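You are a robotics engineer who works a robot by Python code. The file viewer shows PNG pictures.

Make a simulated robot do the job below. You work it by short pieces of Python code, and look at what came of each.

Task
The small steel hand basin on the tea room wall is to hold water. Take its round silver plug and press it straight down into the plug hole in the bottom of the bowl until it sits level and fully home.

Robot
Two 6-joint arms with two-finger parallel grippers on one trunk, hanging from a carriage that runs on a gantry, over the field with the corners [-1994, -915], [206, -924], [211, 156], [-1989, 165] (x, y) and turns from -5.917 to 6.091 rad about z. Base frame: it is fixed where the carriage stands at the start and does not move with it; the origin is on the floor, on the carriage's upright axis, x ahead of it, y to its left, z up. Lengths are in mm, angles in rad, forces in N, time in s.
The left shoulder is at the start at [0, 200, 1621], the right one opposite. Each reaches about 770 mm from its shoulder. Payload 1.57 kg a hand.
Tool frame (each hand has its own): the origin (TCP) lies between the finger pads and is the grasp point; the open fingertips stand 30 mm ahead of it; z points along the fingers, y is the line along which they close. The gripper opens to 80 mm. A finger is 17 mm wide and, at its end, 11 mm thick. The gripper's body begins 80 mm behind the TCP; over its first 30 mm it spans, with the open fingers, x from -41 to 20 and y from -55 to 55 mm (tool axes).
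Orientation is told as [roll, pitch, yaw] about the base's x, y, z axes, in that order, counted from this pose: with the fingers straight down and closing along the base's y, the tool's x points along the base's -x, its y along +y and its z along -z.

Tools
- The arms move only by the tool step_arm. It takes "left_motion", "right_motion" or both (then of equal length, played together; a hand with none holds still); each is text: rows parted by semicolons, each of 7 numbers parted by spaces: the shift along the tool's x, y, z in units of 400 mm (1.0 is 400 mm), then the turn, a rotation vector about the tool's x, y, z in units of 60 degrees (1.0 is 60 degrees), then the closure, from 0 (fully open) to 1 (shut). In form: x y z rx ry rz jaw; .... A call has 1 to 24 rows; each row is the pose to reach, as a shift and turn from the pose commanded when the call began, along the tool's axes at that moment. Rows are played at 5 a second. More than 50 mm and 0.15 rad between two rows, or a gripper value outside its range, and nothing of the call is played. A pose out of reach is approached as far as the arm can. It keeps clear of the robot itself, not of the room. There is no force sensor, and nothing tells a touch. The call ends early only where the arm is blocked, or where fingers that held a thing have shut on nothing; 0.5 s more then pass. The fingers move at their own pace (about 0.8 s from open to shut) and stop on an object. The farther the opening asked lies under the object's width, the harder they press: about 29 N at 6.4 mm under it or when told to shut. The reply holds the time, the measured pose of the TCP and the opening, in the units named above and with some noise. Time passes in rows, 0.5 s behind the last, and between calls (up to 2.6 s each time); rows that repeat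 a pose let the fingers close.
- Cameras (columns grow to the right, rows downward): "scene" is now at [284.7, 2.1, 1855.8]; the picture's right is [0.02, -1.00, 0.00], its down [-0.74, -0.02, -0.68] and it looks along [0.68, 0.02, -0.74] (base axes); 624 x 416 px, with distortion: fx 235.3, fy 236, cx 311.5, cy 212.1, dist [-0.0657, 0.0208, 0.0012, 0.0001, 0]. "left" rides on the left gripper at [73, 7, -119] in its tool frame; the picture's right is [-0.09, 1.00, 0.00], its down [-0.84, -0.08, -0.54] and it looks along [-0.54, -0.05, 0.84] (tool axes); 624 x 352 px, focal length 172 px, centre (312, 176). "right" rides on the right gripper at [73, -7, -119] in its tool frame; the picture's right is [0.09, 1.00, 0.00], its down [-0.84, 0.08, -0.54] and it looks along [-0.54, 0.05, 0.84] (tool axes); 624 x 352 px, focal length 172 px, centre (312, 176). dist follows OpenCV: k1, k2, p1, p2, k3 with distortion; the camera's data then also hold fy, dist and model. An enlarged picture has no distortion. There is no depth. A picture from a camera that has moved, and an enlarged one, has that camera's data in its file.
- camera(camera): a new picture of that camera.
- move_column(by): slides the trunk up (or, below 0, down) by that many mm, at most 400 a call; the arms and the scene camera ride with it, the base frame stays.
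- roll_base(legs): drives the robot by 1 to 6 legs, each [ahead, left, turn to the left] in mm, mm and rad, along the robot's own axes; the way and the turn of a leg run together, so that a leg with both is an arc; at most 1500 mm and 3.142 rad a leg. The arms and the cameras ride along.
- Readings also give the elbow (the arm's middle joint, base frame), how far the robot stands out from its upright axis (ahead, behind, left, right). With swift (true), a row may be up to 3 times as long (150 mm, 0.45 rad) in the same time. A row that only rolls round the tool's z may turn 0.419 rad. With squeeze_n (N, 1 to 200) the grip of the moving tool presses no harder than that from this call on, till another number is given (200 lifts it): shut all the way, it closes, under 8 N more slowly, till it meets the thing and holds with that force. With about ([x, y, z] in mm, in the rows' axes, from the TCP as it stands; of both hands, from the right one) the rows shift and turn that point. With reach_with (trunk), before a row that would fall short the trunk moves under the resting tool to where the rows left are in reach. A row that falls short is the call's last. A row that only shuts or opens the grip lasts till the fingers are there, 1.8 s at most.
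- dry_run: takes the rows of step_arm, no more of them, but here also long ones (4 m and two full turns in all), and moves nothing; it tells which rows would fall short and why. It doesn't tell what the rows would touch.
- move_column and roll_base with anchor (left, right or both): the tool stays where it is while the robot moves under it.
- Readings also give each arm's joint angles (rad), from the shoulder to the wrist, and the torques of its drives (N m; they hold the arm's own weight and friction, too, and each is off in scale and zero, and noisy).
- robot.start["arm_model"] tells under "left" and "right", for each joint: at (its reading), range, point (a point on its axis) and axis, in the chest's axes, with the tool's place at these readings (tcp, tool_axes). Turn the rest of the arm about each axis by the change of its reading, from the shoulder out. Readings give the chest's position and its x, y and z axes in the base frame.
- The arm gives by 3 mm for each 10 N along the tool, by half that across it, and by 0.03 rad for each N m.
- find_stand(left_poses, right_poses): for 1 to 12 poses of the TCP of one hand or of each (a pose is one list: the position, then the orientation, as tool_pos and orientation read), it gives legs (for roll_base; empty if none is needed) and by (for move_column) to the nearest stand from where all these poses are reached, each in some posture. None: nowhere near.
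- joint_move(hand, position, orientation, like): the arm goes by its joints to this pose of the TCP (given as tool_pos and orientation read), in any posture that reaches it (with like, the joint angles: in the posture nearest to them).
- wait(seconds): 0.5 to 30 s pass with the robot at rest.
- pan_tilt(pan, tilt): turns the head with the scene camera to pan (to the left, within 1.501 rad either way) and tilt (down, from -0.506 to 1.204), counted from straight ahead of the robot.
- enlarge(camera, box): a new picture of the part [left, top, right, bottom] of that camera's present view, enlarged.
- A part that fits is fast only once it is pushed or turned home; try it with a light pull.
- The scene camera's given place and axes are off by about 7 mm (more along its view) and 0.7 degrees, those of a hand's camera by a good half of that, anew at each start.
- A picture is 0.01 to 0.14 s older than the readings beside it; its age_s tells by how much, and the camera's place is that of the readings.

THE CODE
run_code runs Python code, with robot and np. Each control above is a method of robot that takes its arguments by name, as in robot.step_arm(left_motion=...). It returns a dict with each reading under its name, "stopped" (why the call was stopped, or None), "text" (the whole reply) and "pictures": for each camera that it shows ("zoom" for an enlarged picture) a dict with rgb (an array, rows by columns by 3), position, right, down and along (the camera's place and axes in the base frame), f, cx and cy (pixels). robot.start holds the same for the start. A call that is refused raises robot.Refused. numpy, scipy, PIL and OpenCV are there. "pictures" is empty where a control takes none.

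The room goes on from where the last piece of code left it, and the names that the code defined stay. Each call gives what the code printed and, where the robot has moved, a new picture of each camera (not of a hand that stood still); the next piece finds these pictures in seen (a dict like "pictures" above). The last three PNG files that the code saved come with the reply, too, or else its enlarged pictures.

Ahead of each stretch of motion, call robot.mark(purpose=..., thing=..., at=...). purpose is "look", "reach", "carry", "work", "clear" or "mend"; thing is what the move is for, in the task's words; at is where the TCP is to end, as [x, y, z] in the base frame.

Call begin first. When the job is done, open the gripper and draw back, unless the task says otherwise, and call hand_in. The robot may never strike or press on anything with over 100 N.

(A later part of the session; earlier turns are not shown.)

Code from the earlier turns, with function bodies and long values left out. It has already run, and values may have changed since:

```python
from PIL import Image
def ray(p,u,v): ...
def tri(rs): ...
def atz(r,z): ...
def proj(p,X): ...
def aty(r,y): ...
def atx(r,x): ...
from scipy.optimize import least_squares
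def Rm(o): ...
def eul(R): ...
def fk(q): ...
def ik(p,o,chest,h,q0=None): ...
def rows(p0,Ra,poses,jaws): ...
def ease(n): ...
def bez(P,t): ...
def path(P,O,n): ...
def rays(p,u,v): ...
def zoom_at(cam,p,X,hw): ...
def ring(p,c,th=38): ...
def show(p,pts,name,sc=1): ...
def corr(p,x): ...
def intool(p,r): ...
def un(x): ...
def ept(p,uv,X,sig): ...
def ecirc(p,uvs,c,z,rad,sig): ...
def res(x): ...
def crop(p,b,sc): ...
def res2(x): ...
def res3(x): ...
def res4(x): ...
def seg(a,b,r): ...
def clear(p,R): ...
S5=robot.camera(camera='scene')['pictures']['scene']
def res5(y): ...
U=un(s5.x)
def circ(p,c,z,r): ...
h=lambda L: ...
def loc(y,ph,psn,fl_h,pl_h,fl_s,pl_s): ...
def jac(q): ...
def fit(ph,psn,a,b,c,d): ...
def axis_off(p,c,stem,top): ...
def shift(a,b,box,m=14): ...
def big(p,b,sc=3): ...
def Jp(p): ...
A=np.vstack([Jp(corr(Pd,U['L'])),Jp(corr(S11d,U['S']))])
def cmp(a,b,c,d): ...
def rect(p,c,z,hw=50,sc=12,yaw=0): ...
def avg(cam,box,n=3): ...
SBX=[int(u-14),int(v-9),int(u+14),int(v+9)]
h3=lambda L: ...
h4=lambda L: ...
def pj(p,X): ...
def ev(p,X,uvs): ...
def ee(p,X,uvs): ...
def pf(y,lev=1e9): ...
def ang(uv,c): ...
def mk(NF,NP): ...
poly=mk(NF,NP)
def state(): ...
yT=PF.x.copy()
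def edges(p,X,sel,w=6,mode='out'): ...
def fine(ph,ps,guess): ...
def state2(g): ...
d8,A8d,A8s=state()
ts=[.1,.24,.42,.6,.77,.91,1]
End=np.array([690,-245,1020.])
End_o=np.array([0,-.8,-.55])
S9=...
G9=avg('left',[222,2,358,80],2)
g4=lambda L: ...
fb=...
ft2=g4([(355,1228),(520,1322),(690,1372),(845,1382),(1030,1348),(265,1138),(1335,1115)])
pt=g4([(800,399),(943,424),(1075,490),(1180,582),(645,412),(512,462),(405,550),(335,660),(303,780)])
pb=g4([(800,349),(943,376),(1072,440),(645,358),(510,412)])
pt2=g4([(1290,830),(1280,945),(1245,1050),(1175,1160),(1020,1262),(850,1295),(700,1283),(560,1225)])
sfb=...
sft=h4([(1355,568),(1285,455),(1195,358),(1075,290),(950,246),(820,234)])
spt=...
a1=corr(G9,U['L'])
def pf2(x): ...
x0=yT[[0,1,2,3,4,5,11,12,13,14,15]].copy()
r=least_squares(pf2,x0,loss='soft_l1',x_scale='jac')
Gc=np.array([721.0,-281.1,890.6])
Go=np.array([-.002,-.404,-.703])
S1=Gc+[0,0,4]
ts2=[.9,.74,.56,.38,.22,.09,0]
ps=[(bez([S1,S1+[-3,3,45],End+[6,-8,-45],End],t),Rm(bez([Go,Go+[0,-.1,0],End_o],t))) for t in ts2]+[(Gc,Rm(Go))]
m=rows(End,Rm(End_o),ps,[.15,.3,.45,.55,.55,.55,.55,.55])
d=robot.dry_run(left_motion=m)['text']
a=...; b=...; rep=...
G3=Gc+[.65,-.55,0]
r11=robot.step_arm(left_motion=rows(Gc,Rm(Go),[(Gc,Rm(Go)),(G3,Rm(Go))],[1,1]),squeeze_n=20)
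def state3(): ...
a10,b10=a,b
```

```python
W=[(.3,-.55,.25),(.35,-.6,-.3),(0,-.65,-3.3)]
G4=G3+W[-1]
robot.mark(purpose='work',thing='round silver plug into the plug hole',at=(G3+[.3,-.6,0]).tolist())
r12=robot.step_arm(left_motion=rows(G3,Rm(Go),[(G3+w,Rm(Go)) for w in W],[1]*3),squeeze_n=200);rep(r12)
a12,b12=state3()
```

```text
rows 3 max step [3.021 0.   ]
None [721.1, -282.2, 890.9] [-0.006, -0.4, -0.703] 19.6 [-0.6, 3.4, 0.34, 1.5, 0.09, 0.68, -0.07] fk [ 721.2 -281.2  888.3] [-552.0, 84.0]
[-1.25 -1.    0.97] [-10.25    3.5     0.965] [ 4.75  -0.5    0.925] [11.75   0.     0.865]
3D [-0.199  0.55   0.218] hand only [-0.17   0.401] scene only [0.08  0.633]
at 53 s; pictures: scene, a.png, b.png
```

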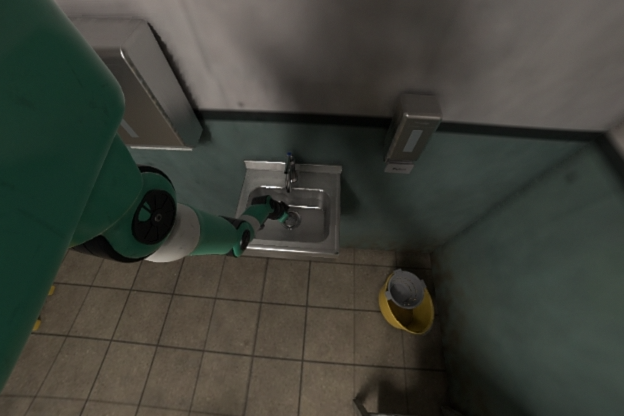

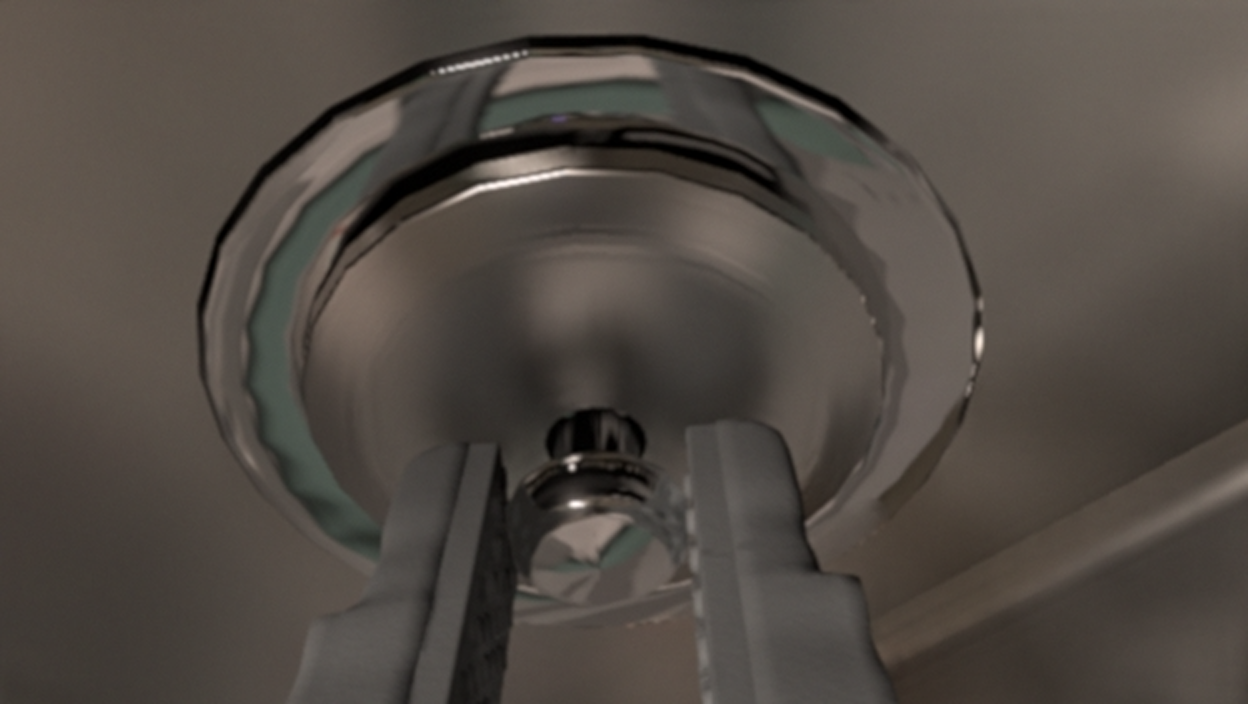

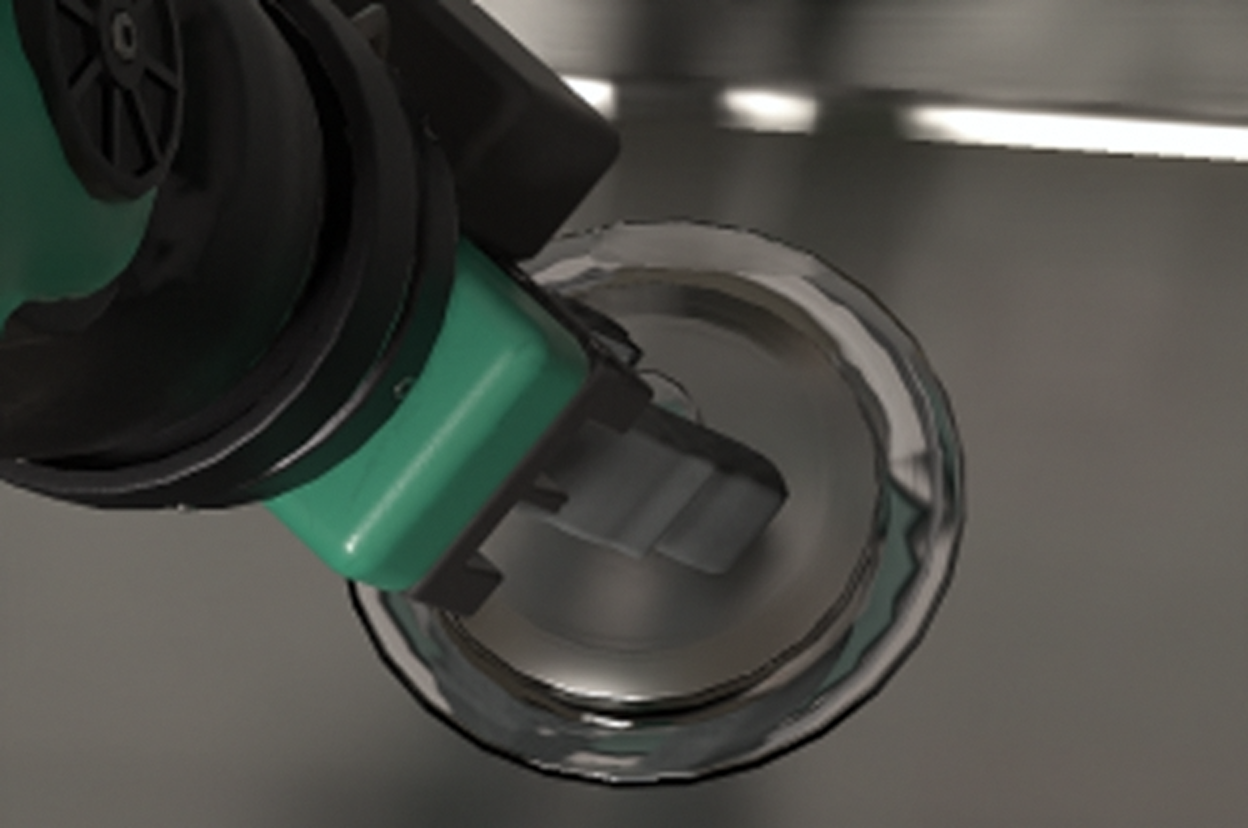

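```python
G5=G4+[.1,.1,2.3];S0=G5+[0,0,6]
ps=[(G4+[.05,.05,1.8],Rm(Go)),(G5,Rm(Go)),(G5,Rm(Go)),(S0,Rm(Go))]+[(bez([S0,S0+[-3,3,45],End+[6,-8,-45],End],t),Rm(bez([Go,Go+[0,-.1,0],End_o],t))) for t in ts]
m=rows(G4,Rm(Go),ps,[1,1,.6,.5,.4,.28,.16,.06,0,0,0]);d=robot.dry_run(left_motion=m)['text'];print(d,min(clear(p,R)[0][:4].min() for p,R in ps))
if d.startswith('every'):
    robot.mark(purpose='clear',thing='round silver plug',at=End.tolist())
    r13=robot.step_arm(left_motion=m);rep(r13)
    G13=avg('left',[222,2,358,80],2);S13=avg('scene',SBX,2)
    S=lambda *k:np.array(shift(*k,m=14))
    hf=(S(G9,G13,(270,200,330,480))+S(G9,G13,(920,250,980,480)))/2;hp=(S(G9,G13,(480,195,800,300))+S(G9,G13,(590,435,700,490)))/2
    sf=(S(S9,S13,(915,300,980,600))+S(S9,S13,(480,715,800,752)))/2;sp=S(S9,S13,(550,335,700,470))
    A2=np.vstack([Jp(corr(G13,U['L'])),Jp(corr(S13,U['S']))]);y=np.r_[(hp-hf)[:2],(sp-sf)[:2]]
    dd=np.linalg.lstsq(A2,y,rcond=None)[0];print(hf,hp,sf,sp,'final offset',dd+[.09,1.66,0],A2@dd-y)
    Image.fromarray(np.clip(G13['rgb'][:,120:500]*1.6,0,255).astype('uint8')).resize((760,704),Image.BICUBIC).save('a.png')
    show(S13,[],'b.png',2);show(zoom_at('scene',S5,[720,-290,950],90),[],'c.png')
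```

```text
rows 11 max step [24.232  0.087]
every row is in reach 15.0
None [690.9, -246.1, 1019.7] [-0.001, -0.798, -0.552] 79.7 [0.16, 0.19, 0.32, 3.51, 0.37, 0.46, -0.05] fk [ 690.  -245.7 1017.5] [-552.0, 84.0]
[8.5  0.75 0.99] [2.25 7.   0.98] [ 0.    -0.75   0.995] [ 9.   -1.    0.99] final offset [0.225 0.356 0.032] [-0.089 -0.058 -0.028 -0.12 ]
at 56 s; pictures: scene, left, a.png, b.png, c.png
```

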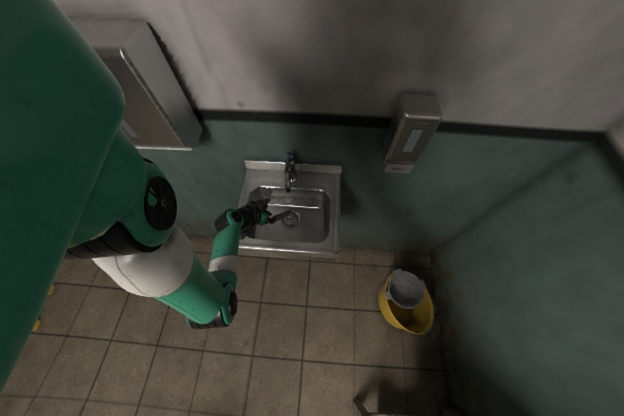

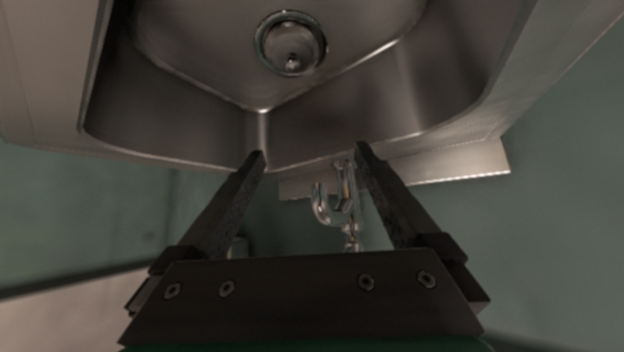

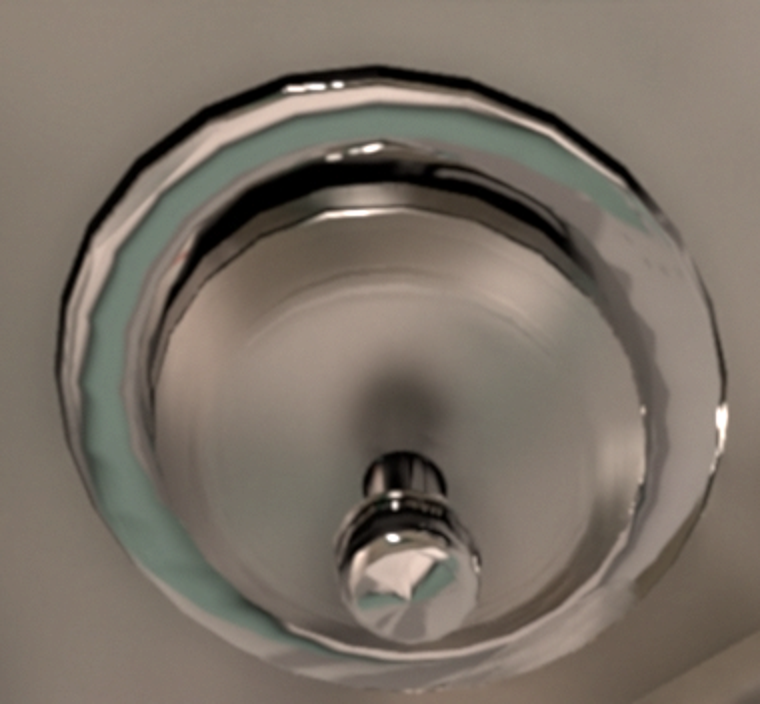

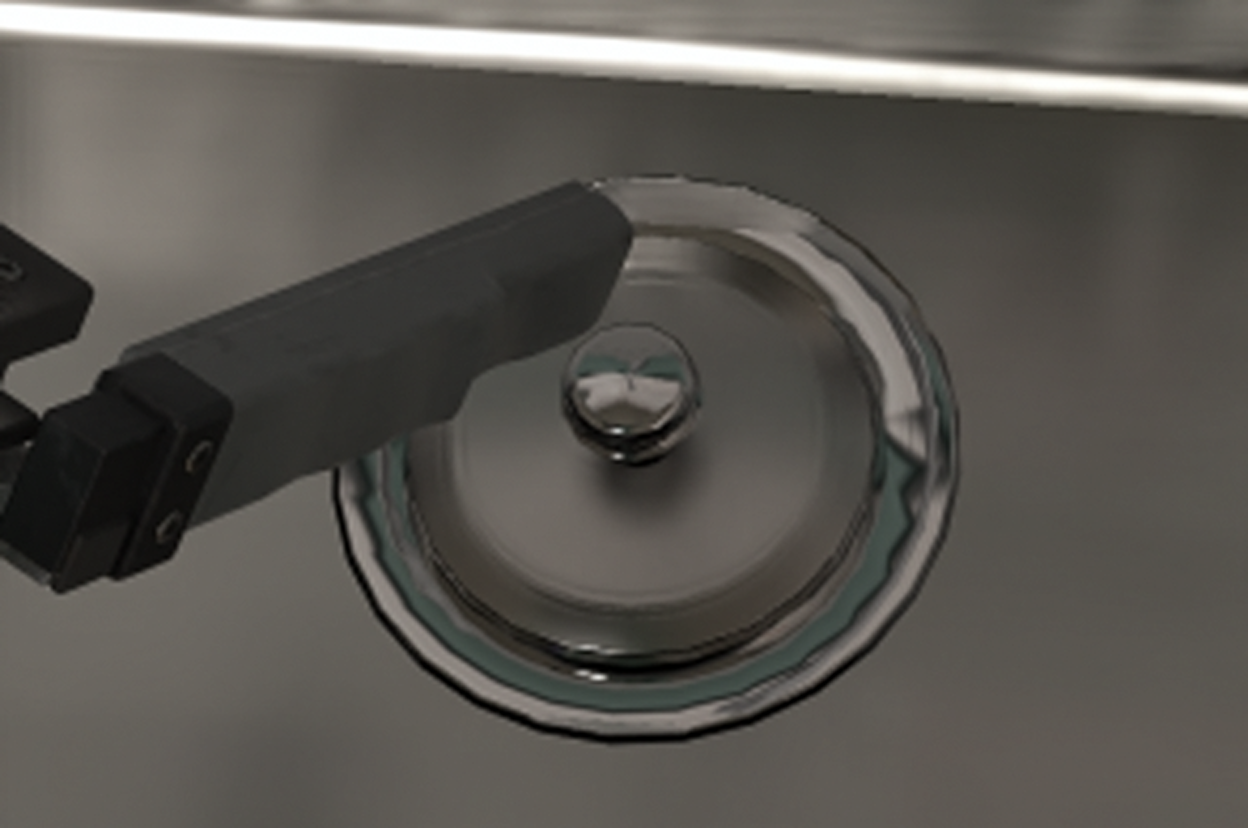

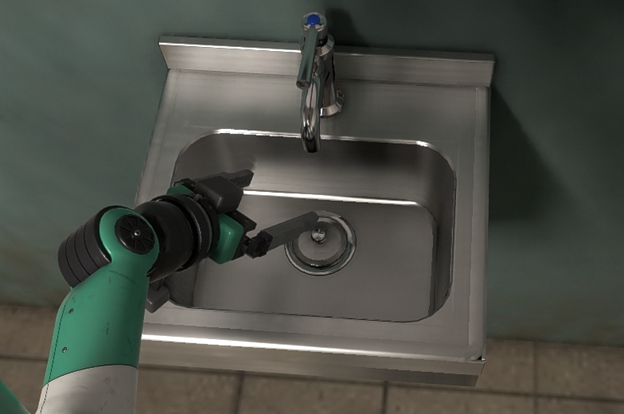

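Request:
hand_in()

```text
Handed in.
```

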